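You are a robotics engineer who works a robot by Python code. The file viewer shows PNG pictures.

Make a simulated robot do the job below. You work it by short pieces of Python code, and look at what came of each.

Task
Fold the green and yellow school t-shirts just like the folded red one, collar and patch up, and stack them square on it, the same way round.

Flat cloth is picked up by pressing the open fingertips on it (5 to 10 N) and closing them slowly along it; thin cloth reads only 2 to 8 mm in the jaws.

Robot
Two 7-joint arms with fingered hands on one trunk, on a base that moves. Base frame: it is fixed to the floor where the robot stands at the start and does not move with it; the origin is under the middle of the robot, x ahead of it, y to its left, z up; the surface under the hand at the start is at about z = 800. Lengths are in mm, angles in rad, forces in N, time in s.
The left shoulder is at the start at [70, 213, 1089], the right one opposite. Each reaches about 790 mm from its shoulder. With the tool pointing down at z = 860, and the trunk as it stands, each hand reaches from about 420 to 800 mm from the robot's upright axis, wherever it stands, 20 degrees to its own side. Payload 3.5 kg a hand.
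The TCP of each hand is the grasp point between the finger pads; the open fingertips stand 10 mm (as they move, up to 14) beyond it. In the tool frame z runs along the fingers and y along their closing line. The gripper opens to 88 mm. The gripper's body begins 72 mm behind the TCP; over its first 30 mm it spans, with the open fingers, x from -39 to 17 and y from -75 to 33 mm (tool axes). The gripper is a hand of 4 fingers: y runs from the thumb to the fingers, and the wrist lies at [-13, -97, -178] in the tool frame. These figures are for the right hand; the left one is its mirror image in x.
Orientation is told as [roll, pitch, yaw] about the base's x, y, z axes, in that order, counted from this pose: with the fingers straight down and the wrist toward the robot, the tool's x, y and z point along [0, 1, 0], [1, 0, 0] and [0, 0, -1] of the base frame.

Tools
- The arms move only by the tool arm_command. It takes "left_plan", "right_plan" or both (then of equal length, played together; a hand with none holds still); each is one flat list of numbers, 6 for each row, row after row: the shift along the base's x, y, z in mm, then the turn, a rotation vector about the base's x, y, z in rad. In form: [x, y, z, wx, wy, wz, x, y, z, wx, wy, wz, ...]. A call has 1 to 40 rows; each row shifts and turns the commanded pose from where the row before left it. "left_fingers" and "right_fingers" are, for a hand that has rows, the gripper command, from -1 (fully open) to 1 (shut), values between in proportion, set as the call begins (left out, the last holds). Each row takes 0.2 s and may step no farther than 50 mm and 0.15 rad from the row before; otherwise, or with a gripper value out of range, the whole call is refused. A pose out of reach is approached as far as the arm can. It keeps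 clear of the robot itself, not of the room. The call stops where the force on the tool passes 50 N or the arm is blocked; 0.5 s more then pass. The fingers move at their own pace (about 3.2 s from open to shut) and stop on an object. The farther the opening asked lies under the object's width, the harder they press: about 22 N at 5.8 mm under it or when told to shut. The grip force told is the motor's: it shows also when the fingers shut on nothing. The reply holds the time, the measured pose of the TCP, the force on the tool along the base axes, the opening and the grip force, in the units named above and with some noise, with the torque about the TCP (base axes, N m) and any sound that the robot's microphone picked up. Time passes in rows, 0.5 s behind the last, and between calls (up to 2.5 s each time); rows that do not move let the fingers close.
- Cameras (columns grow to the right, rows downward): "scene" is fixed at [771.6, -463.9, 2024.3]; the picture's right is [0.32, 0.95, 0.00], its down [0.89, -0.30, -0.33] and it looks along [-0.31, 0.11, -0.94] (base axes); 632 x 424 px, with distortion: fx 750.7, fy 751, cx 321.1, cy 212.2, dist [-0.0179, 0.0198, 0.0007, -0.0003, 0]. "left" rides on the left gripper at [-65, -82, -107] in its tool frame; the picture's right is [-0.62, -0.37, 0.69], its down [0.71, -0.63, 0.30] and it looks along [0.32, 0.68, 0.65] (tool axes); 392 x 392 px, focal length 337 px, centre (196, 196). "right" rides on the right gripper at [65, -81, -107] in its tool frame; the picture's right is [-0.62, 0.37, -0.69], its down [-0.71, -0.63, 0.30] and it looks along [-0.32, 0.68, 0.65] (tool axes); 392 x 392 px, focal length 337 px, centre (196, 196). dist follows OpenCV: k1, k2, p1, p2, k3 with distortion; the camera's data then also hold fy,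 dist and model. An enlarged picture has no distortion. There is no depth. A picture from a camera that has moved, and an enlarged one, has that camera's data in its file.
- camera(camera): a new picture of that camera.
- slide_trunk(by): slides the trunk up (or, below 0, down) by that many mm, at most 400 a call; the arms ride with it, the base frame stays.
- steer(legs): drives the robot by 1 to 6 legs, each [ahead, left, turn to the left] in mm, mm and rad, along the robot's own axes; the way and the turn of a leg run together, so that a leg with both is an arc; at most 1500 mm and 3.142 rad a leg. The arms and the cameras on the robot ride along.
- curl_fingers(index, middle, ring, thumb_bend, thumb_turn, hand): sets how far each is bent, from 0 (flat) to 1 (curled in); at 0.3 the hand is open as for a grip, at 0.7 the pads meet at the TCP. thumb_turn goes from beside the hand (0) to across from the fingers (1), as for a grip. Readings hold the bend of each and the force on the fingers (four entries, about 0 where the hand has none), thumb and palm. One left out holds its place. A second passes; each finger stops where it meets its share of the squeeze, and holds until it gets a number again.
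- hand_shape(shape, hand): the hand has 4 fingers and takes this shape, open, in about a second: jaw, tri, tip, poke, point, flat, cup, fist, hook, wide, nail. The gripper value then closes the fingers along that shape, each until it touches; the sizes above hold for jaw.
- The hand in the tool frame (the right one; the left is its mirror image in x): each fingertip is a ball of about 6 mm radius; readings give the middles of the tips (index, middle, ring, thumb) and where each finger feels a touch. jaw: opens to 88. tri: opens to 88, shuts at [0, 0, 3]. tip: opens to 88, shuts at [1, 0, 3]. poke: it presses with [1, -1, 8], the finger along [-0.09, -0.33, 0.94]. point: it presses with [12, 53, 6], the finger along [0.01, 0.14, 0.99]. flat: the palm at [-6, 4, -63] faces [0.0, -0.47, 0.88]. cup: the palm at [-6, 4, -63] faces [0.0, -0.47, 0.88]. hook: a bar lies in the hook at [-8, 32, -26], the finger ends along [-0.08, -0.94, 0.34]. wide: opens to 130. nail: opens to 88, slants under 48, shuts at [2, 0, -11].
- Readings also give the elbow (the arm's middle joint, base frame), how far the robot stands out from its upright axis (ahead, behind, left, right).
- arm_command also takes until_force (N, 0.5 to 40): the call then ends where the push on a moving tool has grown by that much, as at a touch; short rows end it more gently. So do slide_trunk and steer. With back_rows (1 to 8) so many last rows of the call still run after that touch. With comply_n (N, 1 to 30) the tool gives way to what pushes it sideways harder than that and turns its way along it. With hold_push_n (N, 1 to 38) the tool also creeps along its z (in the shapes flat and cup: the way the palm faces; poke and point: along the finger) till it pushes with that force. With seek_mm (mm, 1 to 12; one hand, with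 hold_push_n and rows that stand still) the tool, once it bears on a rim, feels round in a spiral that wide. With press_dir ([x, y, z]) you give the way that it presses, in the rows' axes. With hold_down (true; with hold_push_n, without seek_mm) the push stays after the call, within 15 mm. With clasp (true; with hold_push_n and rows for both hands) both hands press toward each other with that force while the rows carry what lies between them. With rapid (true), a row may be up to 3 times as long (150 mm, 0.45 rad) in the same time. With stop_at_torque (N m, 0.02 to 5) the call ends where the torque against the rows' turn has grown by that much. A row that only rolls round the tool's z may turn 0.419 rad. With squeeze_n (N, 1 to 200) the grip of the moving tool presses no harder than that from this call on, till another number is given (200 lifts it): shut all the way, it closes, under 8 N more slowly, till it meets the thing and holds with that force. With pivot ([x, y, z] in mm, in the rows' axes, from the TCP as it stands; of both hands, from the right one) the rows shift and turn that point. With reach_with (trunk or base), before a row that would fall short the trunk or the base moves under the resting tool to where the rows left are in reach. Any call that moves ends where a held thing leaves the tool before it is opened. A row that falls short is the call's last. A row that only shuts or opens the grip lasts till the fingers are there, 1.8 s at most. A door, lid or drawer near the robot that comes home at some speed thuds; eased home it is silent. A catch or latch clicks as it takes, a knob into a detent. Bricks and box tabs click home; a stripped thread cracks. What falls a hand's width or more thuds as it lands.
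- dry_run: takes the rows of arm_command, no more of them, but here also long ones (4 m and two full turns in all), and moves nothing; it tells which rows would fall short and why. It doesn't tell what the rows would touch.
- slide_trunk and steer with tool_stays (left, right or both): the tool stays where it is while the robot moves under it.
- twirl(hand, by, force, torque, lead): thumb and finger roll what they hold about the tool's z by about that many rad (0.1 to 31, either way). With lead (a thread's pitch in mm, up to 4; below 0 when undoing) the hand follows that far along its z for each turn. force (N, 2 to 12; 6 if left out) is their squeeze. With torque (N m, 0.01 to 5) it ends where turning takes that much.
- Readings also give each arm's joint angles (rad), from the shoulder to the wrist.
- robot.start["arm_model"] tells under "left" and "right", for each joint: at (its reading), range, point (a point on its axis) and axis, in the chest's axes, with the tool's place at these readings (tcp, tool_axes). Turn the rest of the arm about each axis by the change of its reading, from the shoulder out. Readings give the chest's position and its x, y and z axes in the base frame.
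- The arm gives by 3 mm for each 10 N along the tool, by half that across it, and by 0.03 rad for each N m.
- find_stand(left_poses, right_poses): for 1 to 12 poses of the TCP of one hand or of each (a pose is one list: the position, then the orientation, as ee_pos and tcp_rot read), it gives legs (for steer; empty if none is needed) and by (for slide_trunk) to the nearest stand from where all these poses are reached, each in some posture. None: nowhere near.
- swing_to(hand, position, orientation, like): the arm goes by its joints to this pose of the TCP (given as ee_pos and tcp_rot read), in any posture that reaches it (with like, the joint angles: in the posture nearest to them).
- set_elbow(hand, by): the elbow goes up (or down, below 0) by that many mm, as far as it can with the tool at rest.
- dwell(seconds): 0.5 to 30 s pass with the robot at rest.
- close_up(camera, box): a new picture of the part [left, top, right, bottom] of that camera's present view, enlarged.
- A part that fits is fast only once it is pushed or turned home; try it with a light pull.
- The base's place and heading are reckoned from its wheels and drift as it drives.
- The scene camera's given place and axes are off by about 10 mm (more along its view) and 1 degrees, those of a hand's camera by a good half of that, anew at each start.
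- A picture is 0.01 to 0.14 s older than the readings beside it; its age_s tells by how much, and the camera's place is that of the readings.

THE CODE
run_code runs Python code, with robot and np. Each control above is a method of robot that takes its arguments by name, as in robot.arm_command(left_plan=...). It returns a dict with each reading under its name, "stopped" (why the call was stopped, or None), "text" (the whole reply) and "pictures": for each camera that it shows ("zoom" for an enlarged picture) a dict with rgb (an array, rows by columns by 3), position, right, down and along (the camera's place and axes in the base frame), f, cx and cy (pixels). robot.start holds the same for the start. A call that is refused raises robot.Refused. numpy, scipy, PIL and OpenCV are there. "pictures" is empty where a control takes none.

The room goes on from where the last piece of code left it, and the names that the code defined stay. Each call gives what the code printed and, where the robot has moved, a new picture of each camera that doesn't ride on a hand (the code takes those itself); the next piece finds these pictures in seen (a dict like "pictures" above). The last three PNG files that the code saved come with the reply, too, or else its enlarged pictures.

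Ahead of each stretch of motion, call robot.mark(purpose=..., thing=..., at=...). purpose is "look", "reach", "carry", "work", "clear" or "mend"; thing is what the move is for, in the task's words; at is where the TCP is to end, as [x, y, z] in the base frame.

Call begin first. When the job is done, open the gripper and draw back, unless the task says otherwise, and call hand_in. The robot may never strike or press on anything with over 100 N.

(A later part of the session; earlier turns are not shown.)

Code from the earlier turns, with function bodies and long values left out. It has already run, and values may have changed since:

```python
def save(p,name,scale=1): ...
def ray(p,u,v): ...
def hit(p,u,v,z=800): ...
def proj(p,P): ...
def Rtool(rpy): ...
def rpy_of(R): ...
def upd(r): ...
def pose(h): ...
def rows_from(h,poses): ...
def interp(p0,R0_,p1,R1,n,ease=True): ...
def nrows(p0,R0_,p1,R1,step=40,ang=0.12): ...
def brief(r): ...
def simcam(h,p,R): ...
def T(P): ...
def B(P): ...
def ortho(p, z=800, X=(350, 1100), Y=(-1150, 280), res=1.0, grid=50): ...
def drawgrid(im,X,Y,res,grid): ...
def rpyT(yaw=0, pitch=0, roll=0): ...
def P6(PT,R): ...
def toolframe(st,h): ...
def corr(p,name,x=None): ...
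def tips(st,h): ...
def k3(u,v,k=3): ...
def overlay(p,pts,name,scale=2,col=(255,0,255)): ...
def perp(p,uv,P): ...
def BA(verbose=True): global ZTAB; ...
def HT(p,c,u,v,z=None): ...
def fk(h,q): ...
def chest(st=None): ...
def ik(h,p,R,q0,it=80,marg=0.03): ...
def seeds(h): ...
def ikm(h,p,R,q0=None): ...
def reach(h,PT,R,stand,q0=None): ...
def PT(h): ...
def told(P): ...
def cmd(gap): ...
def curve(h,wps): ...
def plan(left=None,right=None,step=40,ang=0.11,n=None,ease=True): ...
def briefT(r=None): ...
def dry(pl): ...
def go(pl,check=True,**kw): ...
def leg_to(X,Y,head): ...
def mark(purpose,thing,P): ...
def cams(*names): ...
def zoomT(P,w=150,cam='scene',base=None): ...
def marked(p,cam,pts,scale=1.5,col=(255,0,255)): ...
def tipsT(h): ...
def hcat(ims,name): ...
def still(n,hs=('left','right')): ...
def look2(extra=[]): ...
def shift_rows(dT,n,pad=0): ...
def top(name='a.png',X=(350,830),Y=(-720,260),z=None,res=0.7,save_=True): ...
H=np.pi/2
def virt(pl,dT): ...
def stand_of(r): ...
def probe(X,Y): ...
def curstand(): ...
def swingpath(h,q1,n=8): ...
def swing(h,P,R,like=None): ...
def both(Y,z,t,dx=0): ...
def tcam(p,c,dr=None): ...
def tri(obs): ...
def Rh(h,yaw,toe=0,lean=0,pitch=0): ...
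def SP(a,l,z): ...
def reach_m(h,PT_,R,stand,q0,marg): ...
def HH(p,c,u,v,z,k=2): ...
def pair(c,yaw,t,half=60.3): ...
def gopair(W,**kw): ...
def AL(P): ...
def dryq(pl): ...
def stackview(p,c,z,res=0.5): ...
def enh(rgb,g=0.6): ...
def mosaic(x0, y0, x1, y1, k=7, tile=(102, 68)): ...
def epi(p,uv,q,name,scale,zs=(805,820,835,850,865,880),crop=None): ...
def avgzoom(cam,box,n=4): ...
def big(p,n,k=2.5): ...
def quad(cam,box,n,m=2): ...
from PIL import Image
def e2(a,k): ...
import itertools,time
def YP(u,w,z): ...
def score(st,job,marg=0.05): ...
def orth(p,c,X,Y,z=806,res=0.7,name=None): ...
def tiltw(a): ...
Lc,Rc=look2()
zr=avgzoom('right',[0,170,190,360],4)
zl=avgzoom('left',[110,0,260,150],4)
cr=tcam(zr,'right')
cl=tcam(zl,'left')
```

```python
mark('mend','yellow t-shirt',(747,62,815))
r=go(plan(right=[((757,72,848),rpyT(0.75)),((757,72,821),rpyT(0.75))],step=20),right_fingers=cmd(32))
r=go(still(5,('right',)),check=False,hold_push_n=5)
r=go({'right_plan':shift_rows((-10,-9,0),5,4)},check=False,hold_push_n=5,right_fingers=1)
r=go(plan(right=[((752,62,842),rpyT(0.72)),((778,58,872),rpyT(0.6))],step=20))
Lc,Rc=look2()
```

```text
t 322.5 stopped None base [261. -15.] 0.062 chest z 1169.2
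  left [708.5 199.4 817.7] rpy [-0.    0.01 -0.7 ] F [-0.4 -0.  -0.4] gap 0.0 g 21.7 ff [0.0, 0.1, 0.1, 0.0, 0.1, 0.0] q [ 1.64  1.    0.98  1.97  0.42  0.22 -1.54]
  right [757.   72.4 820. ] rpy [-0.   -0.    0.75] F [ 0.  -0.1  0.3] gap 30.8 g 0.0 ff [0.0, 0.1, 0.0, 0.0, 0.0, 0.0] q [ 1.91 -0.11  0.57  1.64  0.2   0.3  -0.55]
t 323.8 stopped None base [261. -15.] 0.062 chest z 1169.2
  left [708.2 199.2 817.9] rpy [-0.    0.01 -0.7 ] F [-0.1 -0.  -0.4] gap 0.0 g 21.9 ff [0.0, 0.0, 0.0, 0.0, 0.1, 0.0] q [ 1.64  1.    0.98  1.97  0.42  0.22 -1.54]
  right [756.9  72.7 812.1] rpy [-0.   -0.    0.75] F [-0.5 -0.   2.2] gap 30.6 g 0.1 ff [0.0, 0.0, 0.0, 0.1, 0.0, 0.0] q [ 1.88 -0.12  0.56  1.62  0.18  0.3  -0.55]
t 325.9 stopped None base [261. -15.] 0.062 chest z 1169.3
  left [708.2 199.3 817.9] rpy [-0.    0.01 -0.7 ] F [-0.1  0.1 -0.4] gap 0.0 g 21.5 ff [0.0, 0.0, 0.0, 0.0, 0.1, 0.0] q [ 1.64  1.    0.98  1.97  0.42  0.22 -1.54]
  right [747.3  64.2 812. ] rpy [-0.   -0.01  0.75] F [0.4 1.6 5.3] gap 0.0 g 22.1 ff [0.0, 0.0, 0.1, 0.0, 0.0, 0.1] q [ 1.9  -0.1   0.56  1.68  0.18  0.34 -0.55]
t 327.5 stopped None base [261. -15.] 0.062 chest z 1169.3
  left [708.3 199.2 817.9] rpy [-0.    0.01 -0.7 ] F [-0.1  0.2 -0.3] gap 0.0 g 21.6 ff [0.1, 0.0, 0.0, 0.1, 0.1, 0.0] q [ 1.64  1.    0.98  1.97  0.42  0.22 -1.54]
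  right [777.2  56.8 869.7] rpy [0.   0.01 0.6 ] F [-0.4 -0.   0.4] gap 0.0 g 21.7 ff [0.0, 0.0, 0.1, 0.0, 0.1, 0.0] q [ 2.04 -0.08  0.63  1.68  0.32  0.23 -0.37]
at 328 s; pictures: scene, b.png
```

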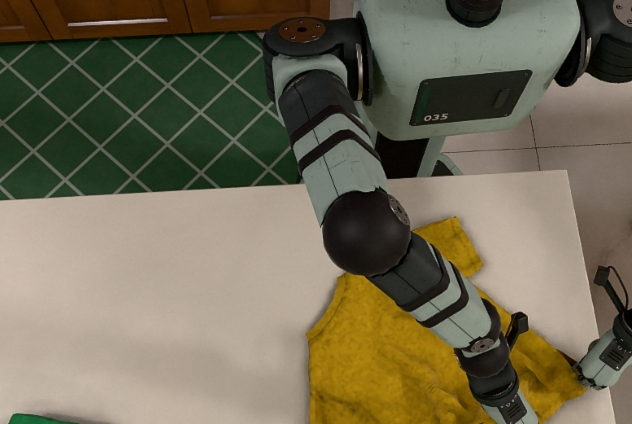

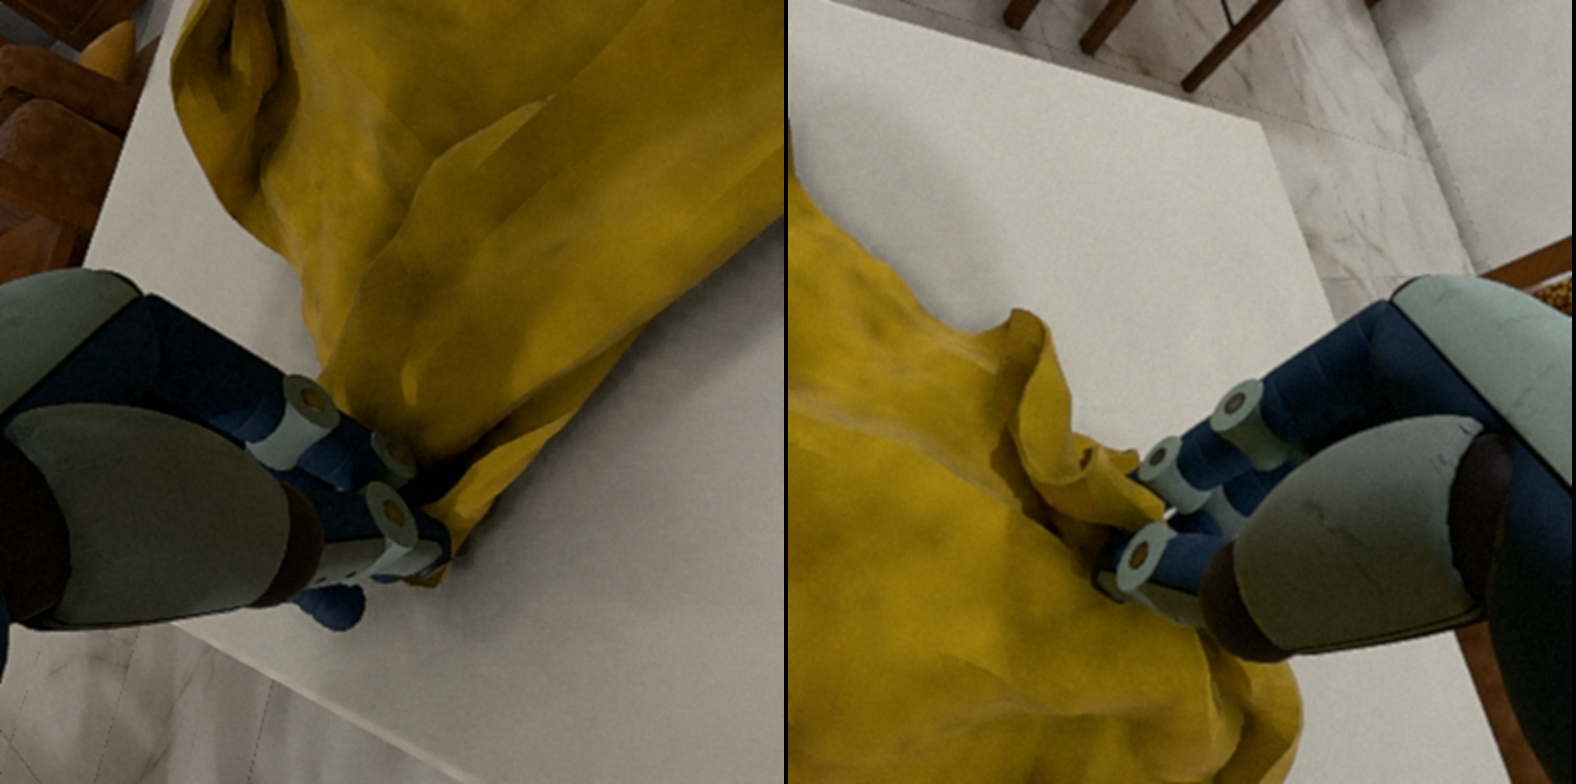

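```python
zr=avgzoom('right',[60,140,280,360],4)
zl=avgzoom('left',[60,0,260,200],4)
Image.fromarray(e2(zr['rgb'],3)).save('a.png');Image.fromarray(e2(zl['rgb'],3)).save('c.png')
```

```text
at 328 s; pictures: a.png, c.png
```

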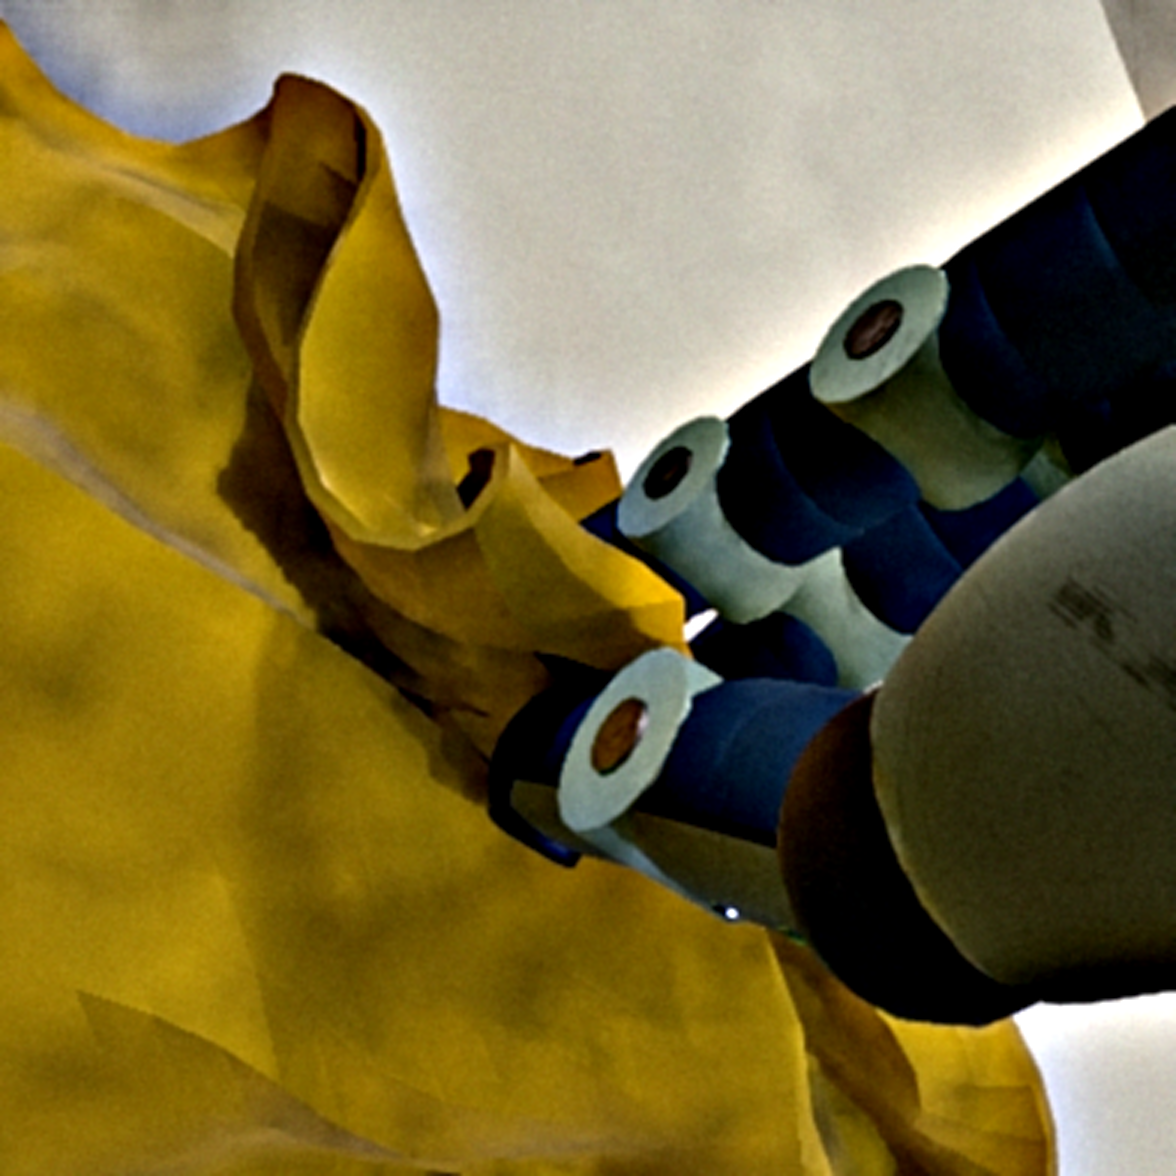

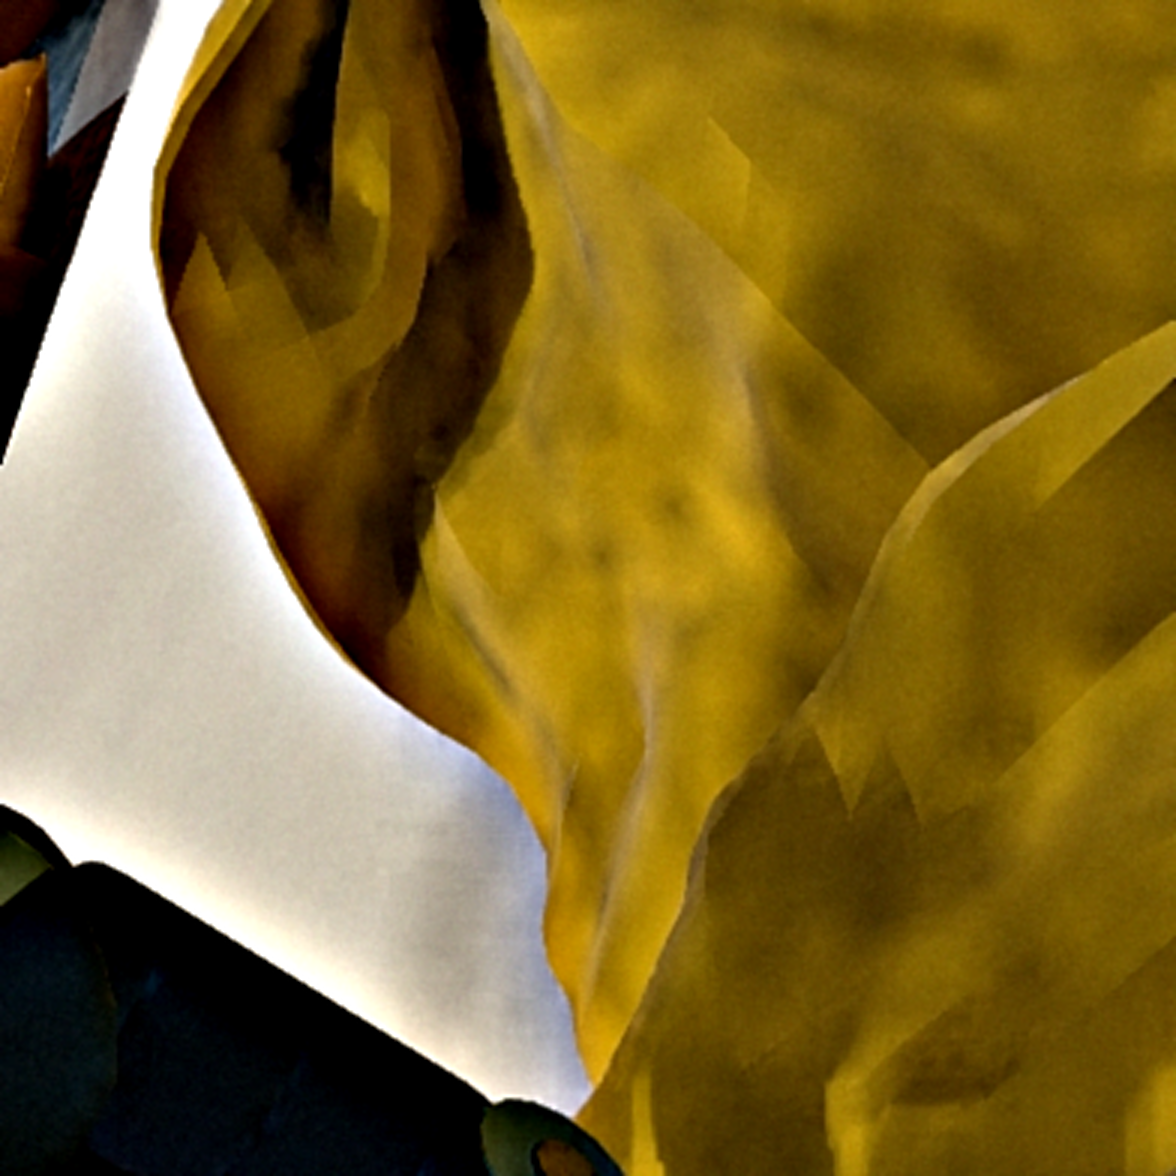

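```python
mark('mend','yellow t-shirt',(850,40,872))
r=go(still(3,('right',)),check=False,squeeze_n=2.5,right_fingers=1)
r=go(plan(right=[((850,40,872),rpyT(0.35))],step=12,ease=False),until_force=5)
Lc,Rc=look2()
```

```text
t 329.2 stopped None base [261. -15.] 0.062 chest z 1169.3
  left [708.4 199.2 817.8] rpy [-0.    0.01 -0.7 ] F [-0.2  0.2 -0.3] gap 0.0 g 21.8 ff [0.1, 0.1, 0.0, 0.0, 0.0, 0.1] q [ 1.64  1.    0.98  1.97  0.42  0.22 -1.54]
  right [777.8  57.2 870. ] rpy [0.   0.01 0.6 ] F [-0.2  0.1  0.4] gap 0.0 g 3.7 ff [0.1, 0.0, 0.1, 0.1, 0.0, 0.0] q [ 2.04 -0.08  0.62  1.68  0.32  0.23 -0.37]
t 333.0 stopped None base [261. -15.] 0.062 chest z 1169.2
  left [708.4 199.1 817.8] rpy [-0.    0.01 -0.7 ] F [-0.1  0.2 -0.6] gap 0.0 g 21.9 ff [0.0, 0.0, 0.0, 0.1, 0.1, 0.0] q [ 1.64  1.    0.98  1.97  0.42  0.22 -1.54]
  right [850.2  40.3 872.2] rpy [ 0.   -0.    0.35] F [-0.4 -0.   0.3] gap 0.0 g 2.0 ff [0.0, 0.0, 0.1, 0.0, 0.1, 0.1] q [ 1.96 -0.11  0.61  1.4   0.44  0.11 -0.23]
at 333 s; pictures: scene, b.png
```

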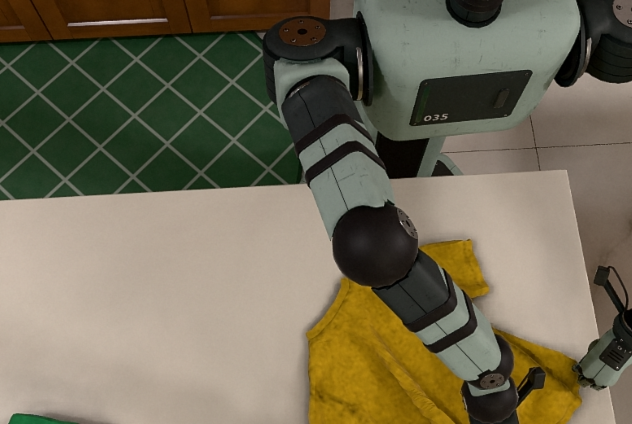

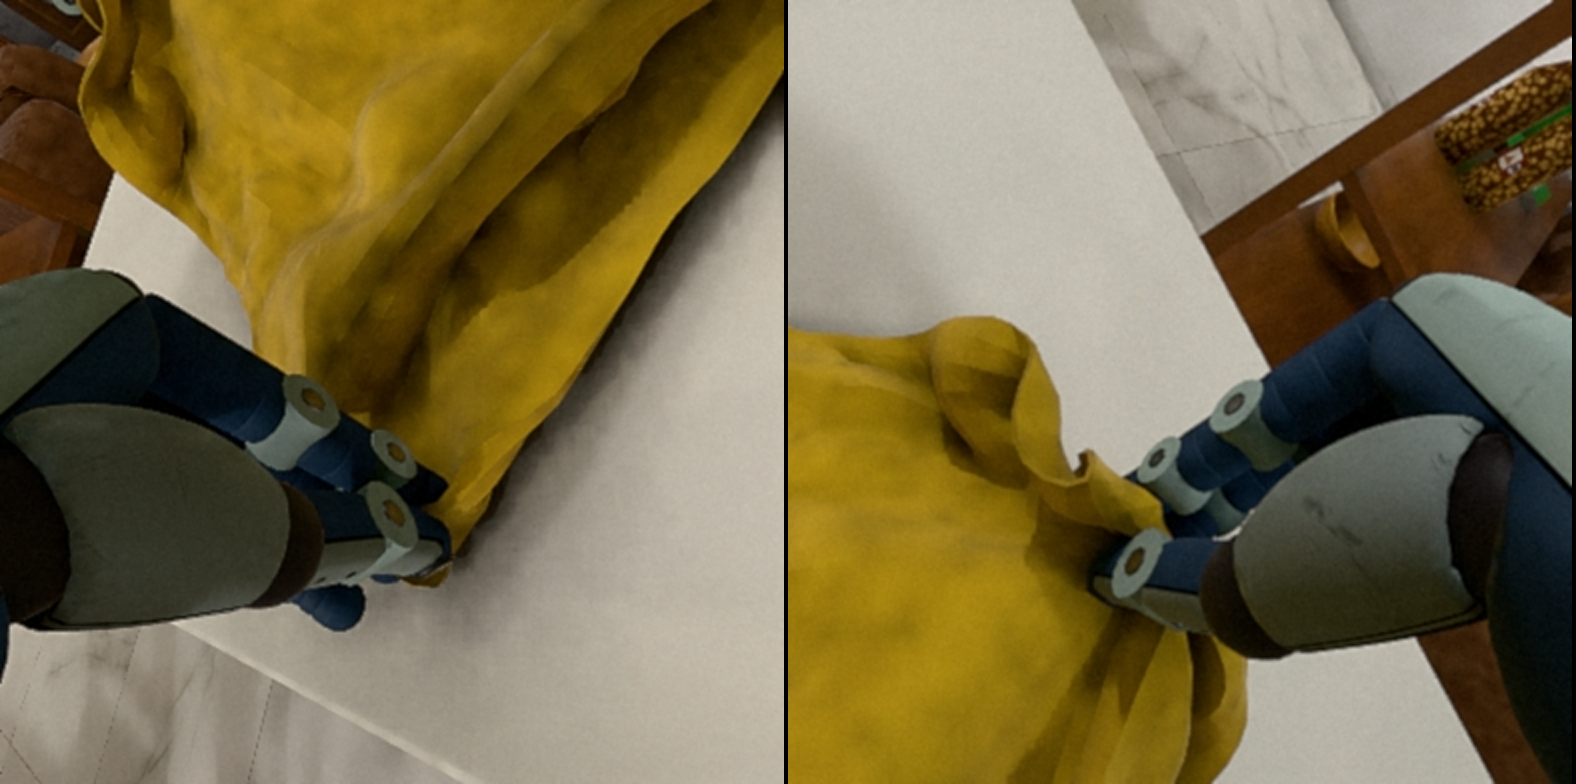

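```python
S=top()
zr=avgzoom('right',[60,140,300,380],4)
zl=avgzoom('left',[0,0,200,200],4)
Image.fromarray(e2(zr['rgb'],3)).save('b.png');Image.fromarray(e2(zl['rgb'],2)).save('c.png')
```

```text
at 333 s; pictures: a.png, b.png, c.png
```

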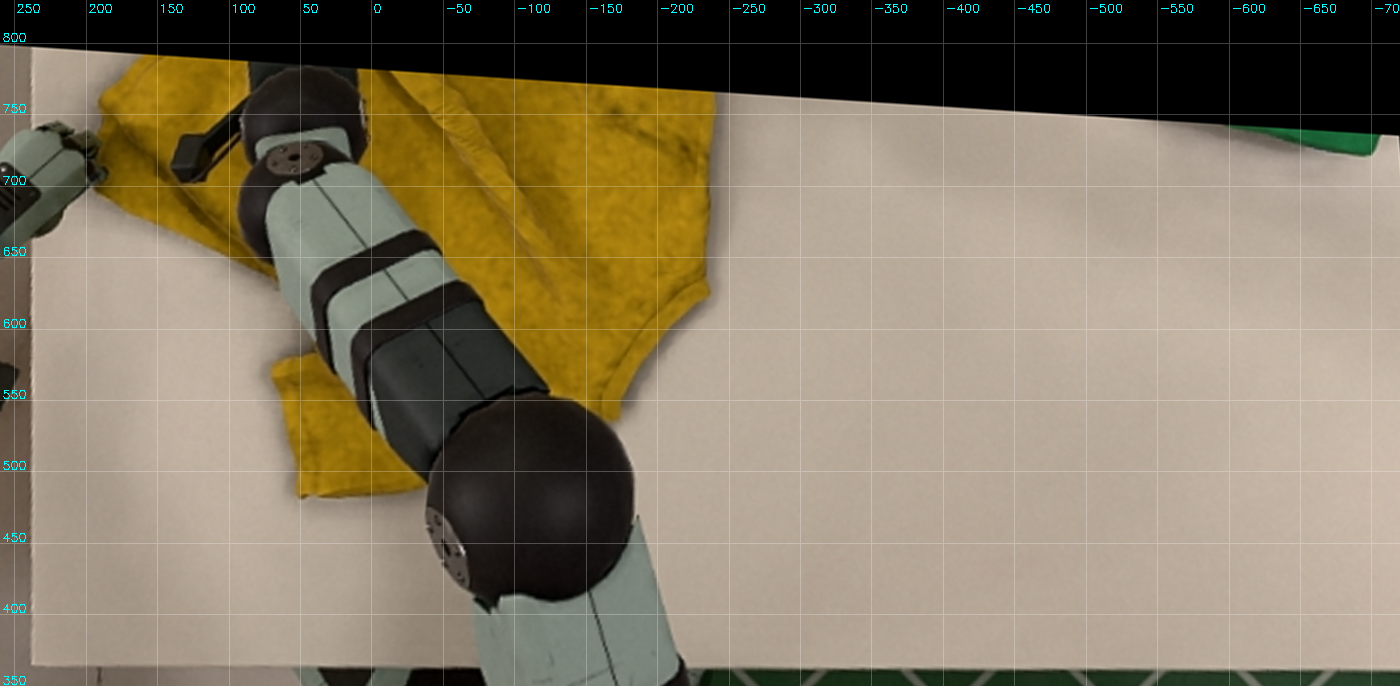

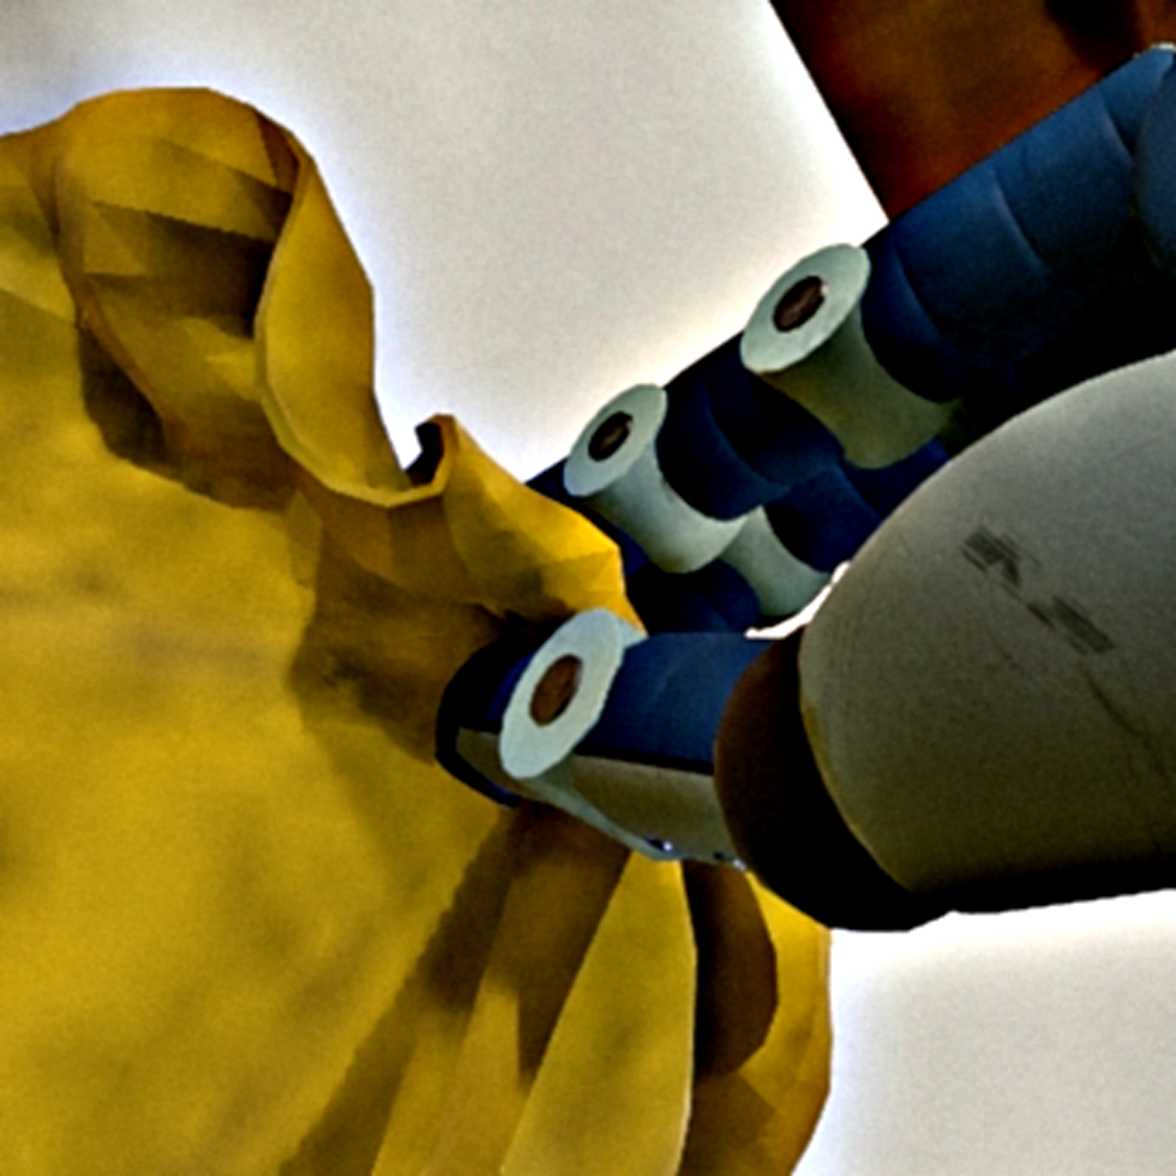

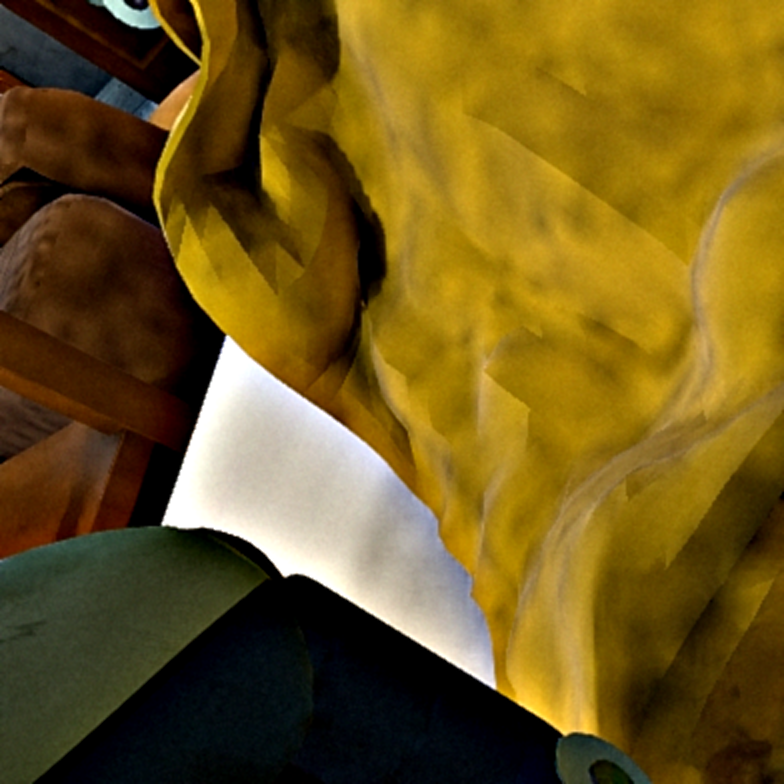

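```python
mark('mend','yellow t-shirt',(886,0,868))
r=go(plan(right=[((886,0,868),rpyT(0.25))],step=10,ease=False),until_force=6)
Lc,Rc=look2()
```

```text
t 335.7 stopped None base [261. -15.] 0.062 chest z 1169.2
  left [708.5 199.  817.9] rpy [-0.    0.01 -0.7 ] F [ 0.2 -0.2 -0.3] gap 0.0 g 22.1 ff [0.0, 0.0, 0.1, 0.1, 0.0, 0.0] q [ 1.64  1.    0.98  1.97  0.42  0.22 -1.54]
  right [ 8.851e+02 -1.000e-01  8.675e+02] rpy [0.   0.   0.26] F [-0.9  0.5  0.1] gap 0.0 g 2.2 ff [0.0, 0.0, 0.1, 0.0, 0.0, 0.0] q [ 1.92 -0.06  0.56  1.3   0.43  0.06 -0.24]
at 336 s; pictures: scene, b.png
```

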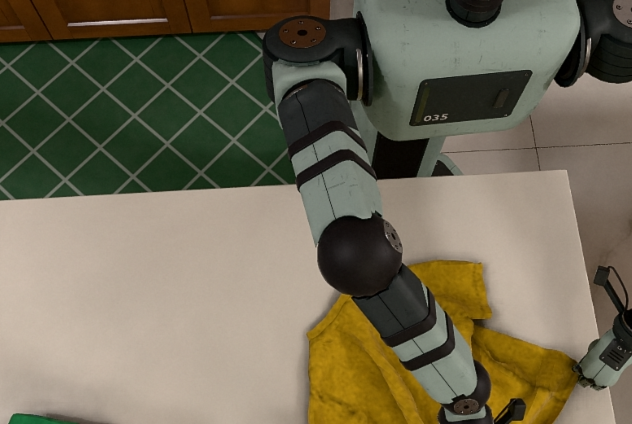

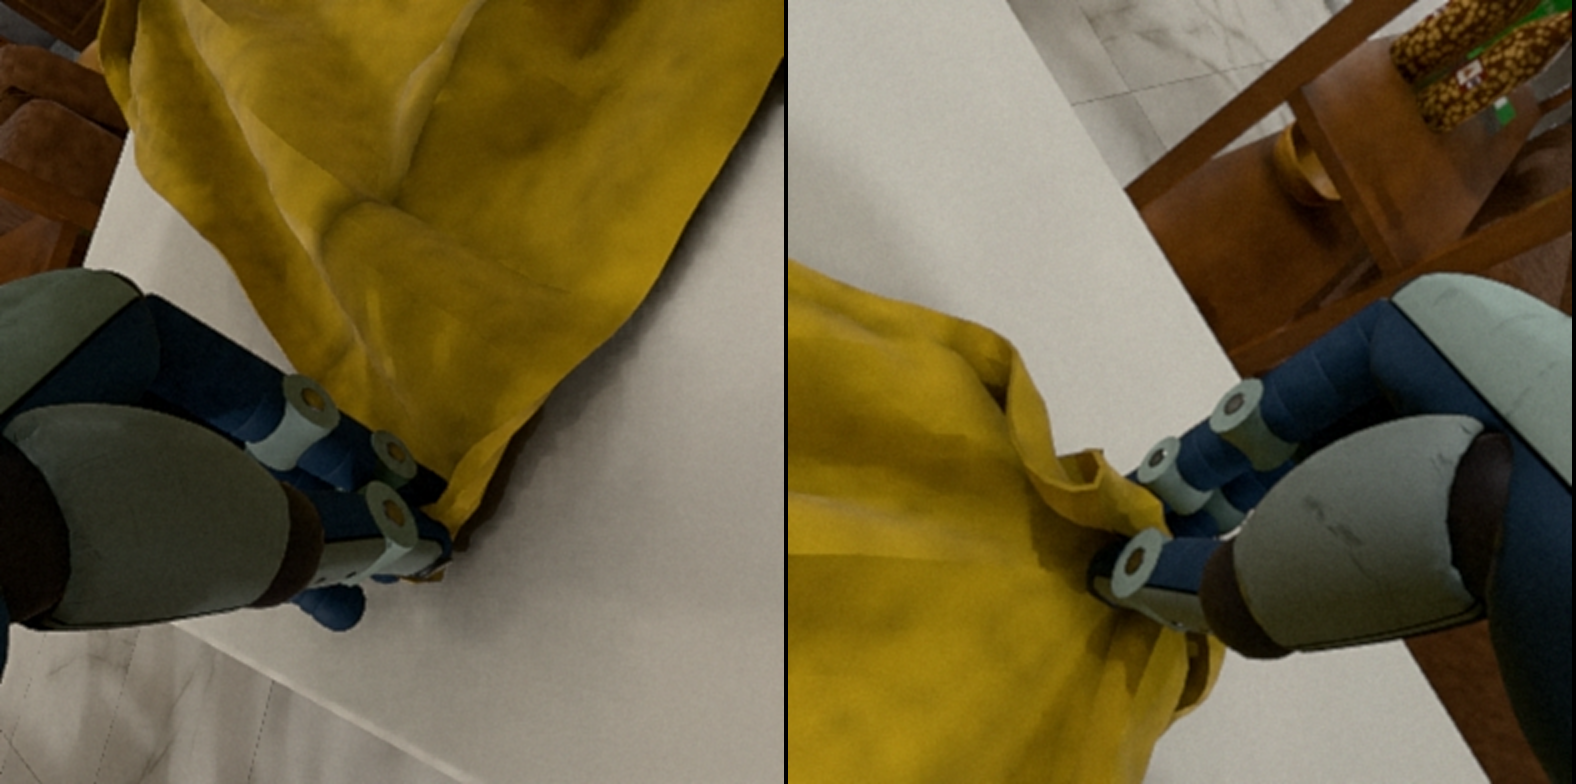

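```python
mark('mend','yellow t-shirt',(910,-18,868))
r=go(plan(right=[((910,-18,868),rpyT(0.2))],step=6,ease=False),until_force=6)
Lc,Rc=look2()
```

```text
t 337.9 stopped None base [261. -15.] 0.062 chest z 1169.2
  left [708.7 198.9 817.9] rpy [-0.    0.01 -0.7 ] F [ 1.  -0.9 -0.1] gap 0.0 g 22.1 ff [0.1, 0.0, 0.0, 0.1, 0.0, 0.1] q [ 1.64  1.    0.98  1.97  0.42  0.22 -1.54]
  right [910.5 -18.3 867.7] rpy [-0.  -0.   0.2] F [-1.5  1.1  0.1] gap 0.0 g 2.4 ff [0.0, 0.1, 0.0, 0.0, 0.0, 0.0] q [ 1.88 -0.06  0.54  1.2   0.44  0.01 -0.25]
at 339 s; pictures: scene, b.png
```

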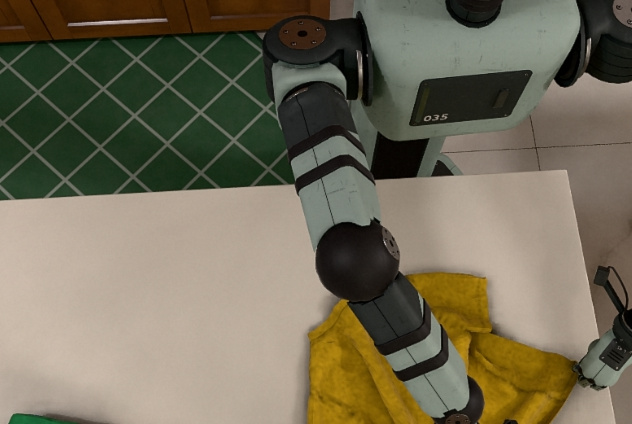

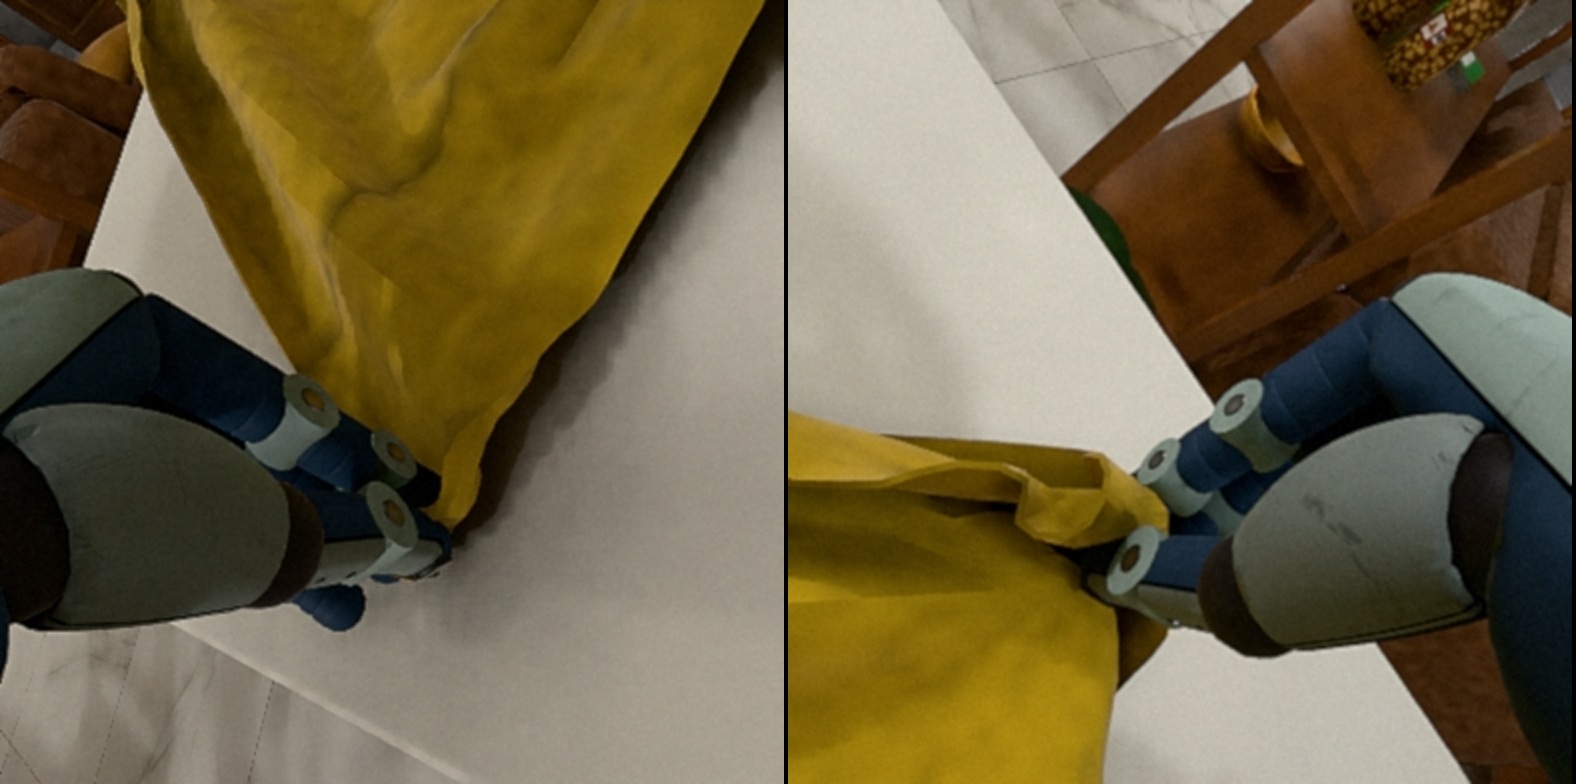

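```python
mark('mend','yellow t-shirt',(912,45,858))
r=go(plan(right=[((912,45,858),rpyT(0.3))],step=22))
r=go({'right_plan':shift_rows((4,2,0),4,1)},check=False,right_fingers=cmd(34),squeeze_n=200)
r=go(plan(right=[((905,35,900),rpyT(0.3))],step=25))
Lc,Rc=look2()
S=top()
```

```text
t 340.1 stopped None base [261. -15.] 0.062 chest z 1169.2
  left [708.4 199.3 817.7] rpy [-0.    0.01 -0.7 ] F [0.2 0.4 0.1] gap 0.0 g 22.2 ff [0.1, 0.0, 0.0, 0.0, 0.0, 0.1] q [ 1.64  1.    0.98  1.98  0.42  0.23 -1.54]
  right [911.6  45.3 857.8] rpy [0.  0.  0.3] F [-0.2 -0.2  0.2] gap 0.0 g 2.8 ff [0.0, 0.1, 0.0, 0.0, 0.1, 0.0] q [ 1.78 -0.2   0.53  0.98  0.42 -0.1  -0.29]
t 341.6 stopped None base [261. -15.] 0.062 chest z 1169.2
  left [708.4 199.2 817.8] rpy [-0.    0.01 -0.7 ] F [0.2 0.2 0.2] gap 0.0 g 21.9 ff [0.0, 0.0, 0.1, 0.1, 0.0, 0.1] q [ 1.64  1.    0.98  1.98  0.42  0.23 -1.54]
  right [915.9  47.2 858.6] rpy [0.  0.  0.3] F [-0.4 -0.   0.4] gap 33.8 g 0.0 ff [0.1, 0.1, 0.0, 0.1, 0.1, 0.0] q [ 1.77 -0.21  0.53  0.94  0.42 -0.12 -0.3 ]
t 342.5 stopped None base [261. -15.] 0.062 chest z 1169.2
  left [708.3 199.2 817.9] rpy [-0.    0.01 -0.7 ] F [-0.1  0.2  0.2] gap 0.0 g 21.8 ff [0.0, 0.1, 0.0, 0.0, 0.1, 0.1] q [ 1.64  1.    0.98  1.97  0.42  0.22 -1.54]
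  right [904.8  34.5 899.9] rpy [0.  0.  0.3] F [-0.1  0.1  0.3] gap 34.0 g 0.1 ff [0.1, 0.1, 0.1, 0.1, 0.0, 0.0] q [ 1.92 -0.15  0.56  1.14  0.44 -0.09 -0.27]
at 343 s; pictures: scene, b.png, a.png
```

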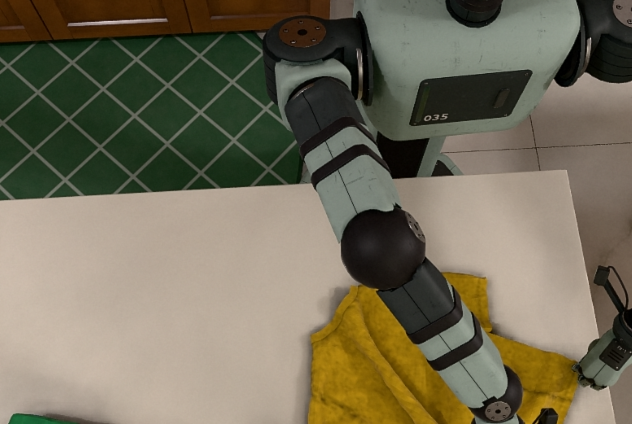

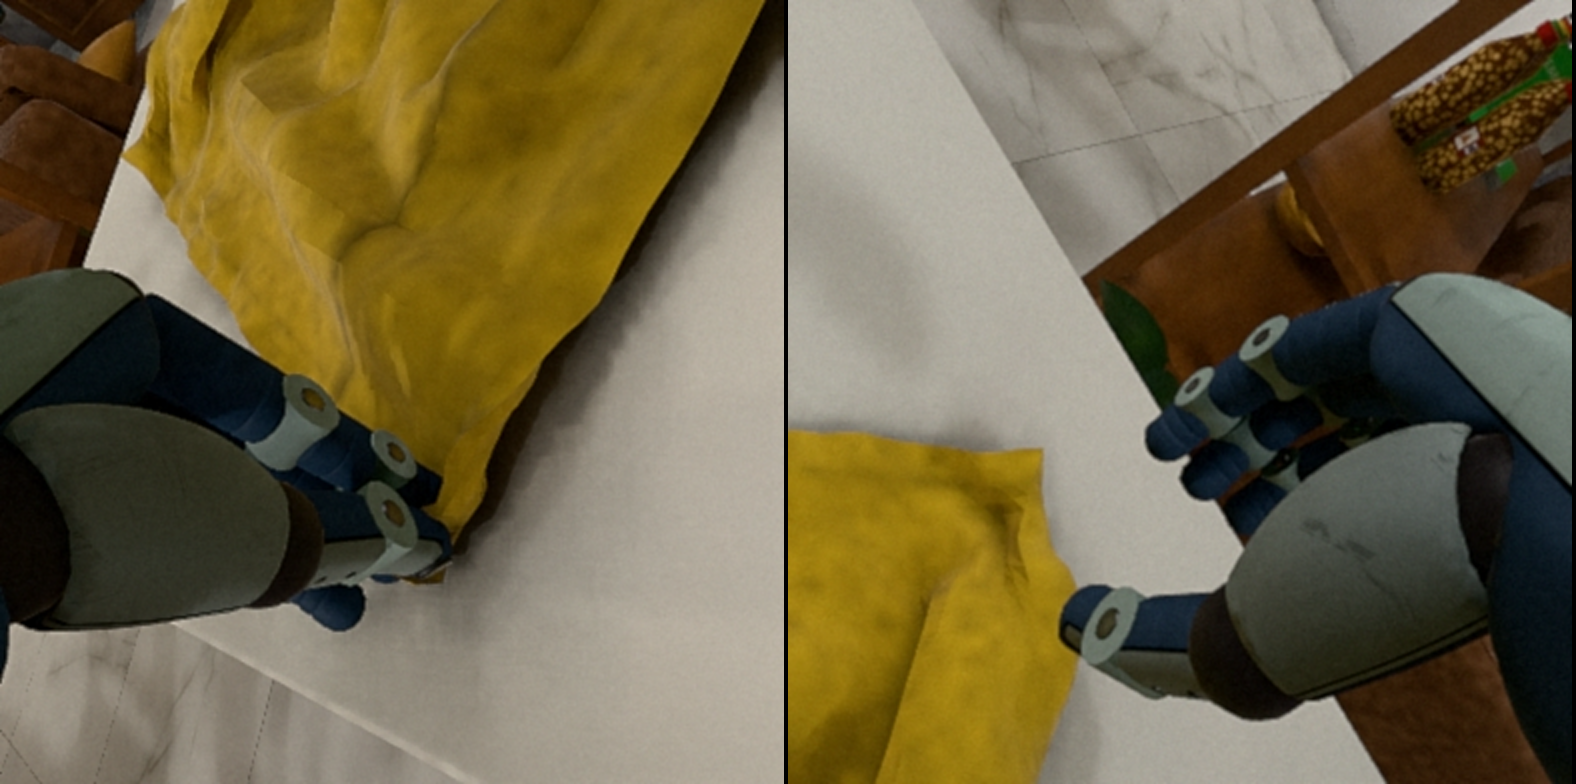

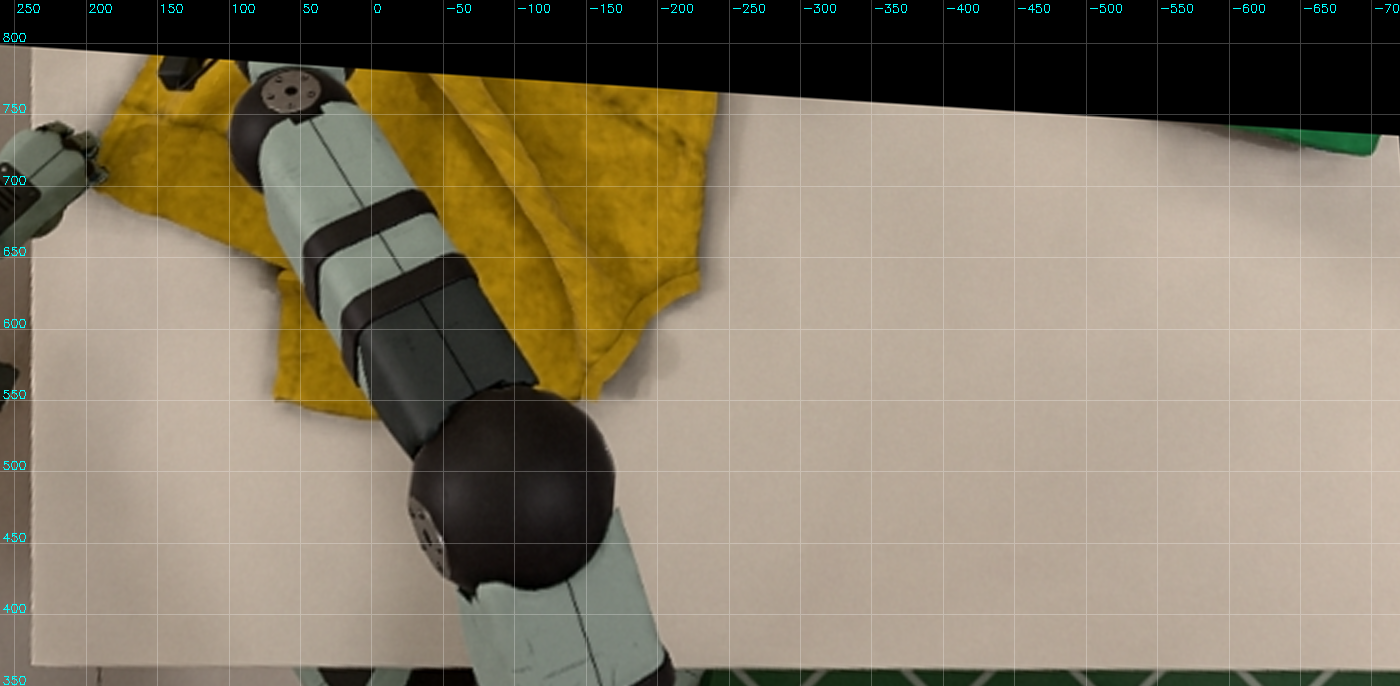

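```python
for uv in [(254,450),(0,430),(285,575),(260,740)]: print(uv,HH(Rc,'right',*uv,806).round())
mark('clear','yellow t-shirt',(680,205,880))
r=go({'left_plan':shift_rows((-11,9,0),4,1)},check=False,left_fingers=cmd(34))
r=go(plan(left=[((692,212,845),None),((672,190,890),rpyT(-0.9))],step=28))
Lc,Rc=look2()
YA=np.radians(51);uA=np.array([np.cos(YA),np.sin(YA),0]);wA=np.array([np.sin(YA),-np.cos(YA),0]);N0=np.array([572,-205,0.]);WY=YA-H
res=[]
for X,Y,hd in itertools.product((170,200,230,260),(-160,-100,-40,20),(0.2,0.05,-0.1,-0.25)):
    st=(X,Y,hd,1170)
    s1=score(st,{'left':[((565,50,813),rpyT(-1.57)),((462,25,825),rpyT(-1.3))]})
    s2=score(st,{'left':[((920,45,813),rpyT(-0.6)),(YP(410,20,835),tiltw(-0.5)@rpyT(-0.6))]})
    for yw in (-0.3,0.5):
        s=score(st,{'right':[((820,-265,813),rpyT(yw)),(YP(110,-65,835),tiltw(-0.4)@rpyT(yw))]})
        if max(s+s1+s2)<8: res.append((st,yw,s1,s2,s))
for x in res: print(x)
```

```text
(254, 450) [957.  51. 806.]
(0, 430) [887.  96. 806.]
(285, 575) [941.   8. 806.]
(260, 740) [902. -26. 806.]
t 343.8 stopped None base [261. -15.] 0.062 chest z 1169.2
  left [697.5 208.6 818. ] rpy [-0.    0.01 -0.7 ] F [-0.4 -0.1 -0.6] gap 33.8 g 0.1 ff [0.1, 0.1, 0.0, 0.0, 0.0, 0.0] q [ 1.65  1.05  0.96  2.01  0.41  0.23 -1.57]
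  right [904.9  34.8 899.6] rpy [0.  0.  0.3] F [-0.1  0.1  0.4] gap 34.0 g 0.1 ff [0.1, 0.0, 0.0, 0.0, 0.0, 0.0] q [ 1.92 -0.15  0.56  1.13  0.44 -0.1  -0.27]
t 345.0 stopped None base [261. -15.] 0.062 chest z 1169.2
  left [671.9 189.7 889.7] rpy [ 0.   -0.   -0.89] F [ 0.   0.2 -0.3] gap 34.0 g 0.1 ff [0.0, 0.0, 0.0, 0.0, 0.0, 0.1] q [ 1.87  1.12  1.    2.17  0.59  0.08 -1.57]
  right [905.   34.5 899.6] rpy [0.  0.  0.3] F [-0.2  0.1  0.1] gap 34.0 g 0.0 ff [0.1, 0.0, 0.0, 0.0, 0.0, 0.0] q [ 1.92 -0.15  0.56  1.13  0.44 -0.1  -0.27]
((170, -160, -0.25, 1170), -0.3, [0.0, 0.0], [0.0, 0.0], [0.0, 0.0])
((170, -160, -0.25, 1170), 0.5, [0.0, 0.0], [0.0, 0.0], [0.0, 0.0])
((170, 20, -0.25, 1170), 0.5, [0.0, 0.0], [3.0, 0.0], [6.0, 0.0])
((200, -160, -0.1, 1170), 0.5, [0.0, 1.0], [0.0, 0.0], [0.0, 0.0])
((200, -40, -0.1, 1170), 0.5, [0.0, 7.0], [0.0, 0.0], [0.0, 0.0])
((200, 20, -0.1, 1170), 0.5, [0.0, 0.0], [6.0, 0.0], [0.0, 0.0])
((230, 20, -0.1, 1170), 0.5, [0.0, 7.0], [0.0, 0.0], [0.0, 1.0])
((260, -40, 0.2, 1170), 0.5, [0.0, 2.0], [3.0, 0.0], [0.0, 0.0])
((260, 20, 0.05, 1170), 0.5, [0.0, 2.0], [0.0, 0.0], [0.0, 6.0])
at 345 s; pictures: scene, b.png
```

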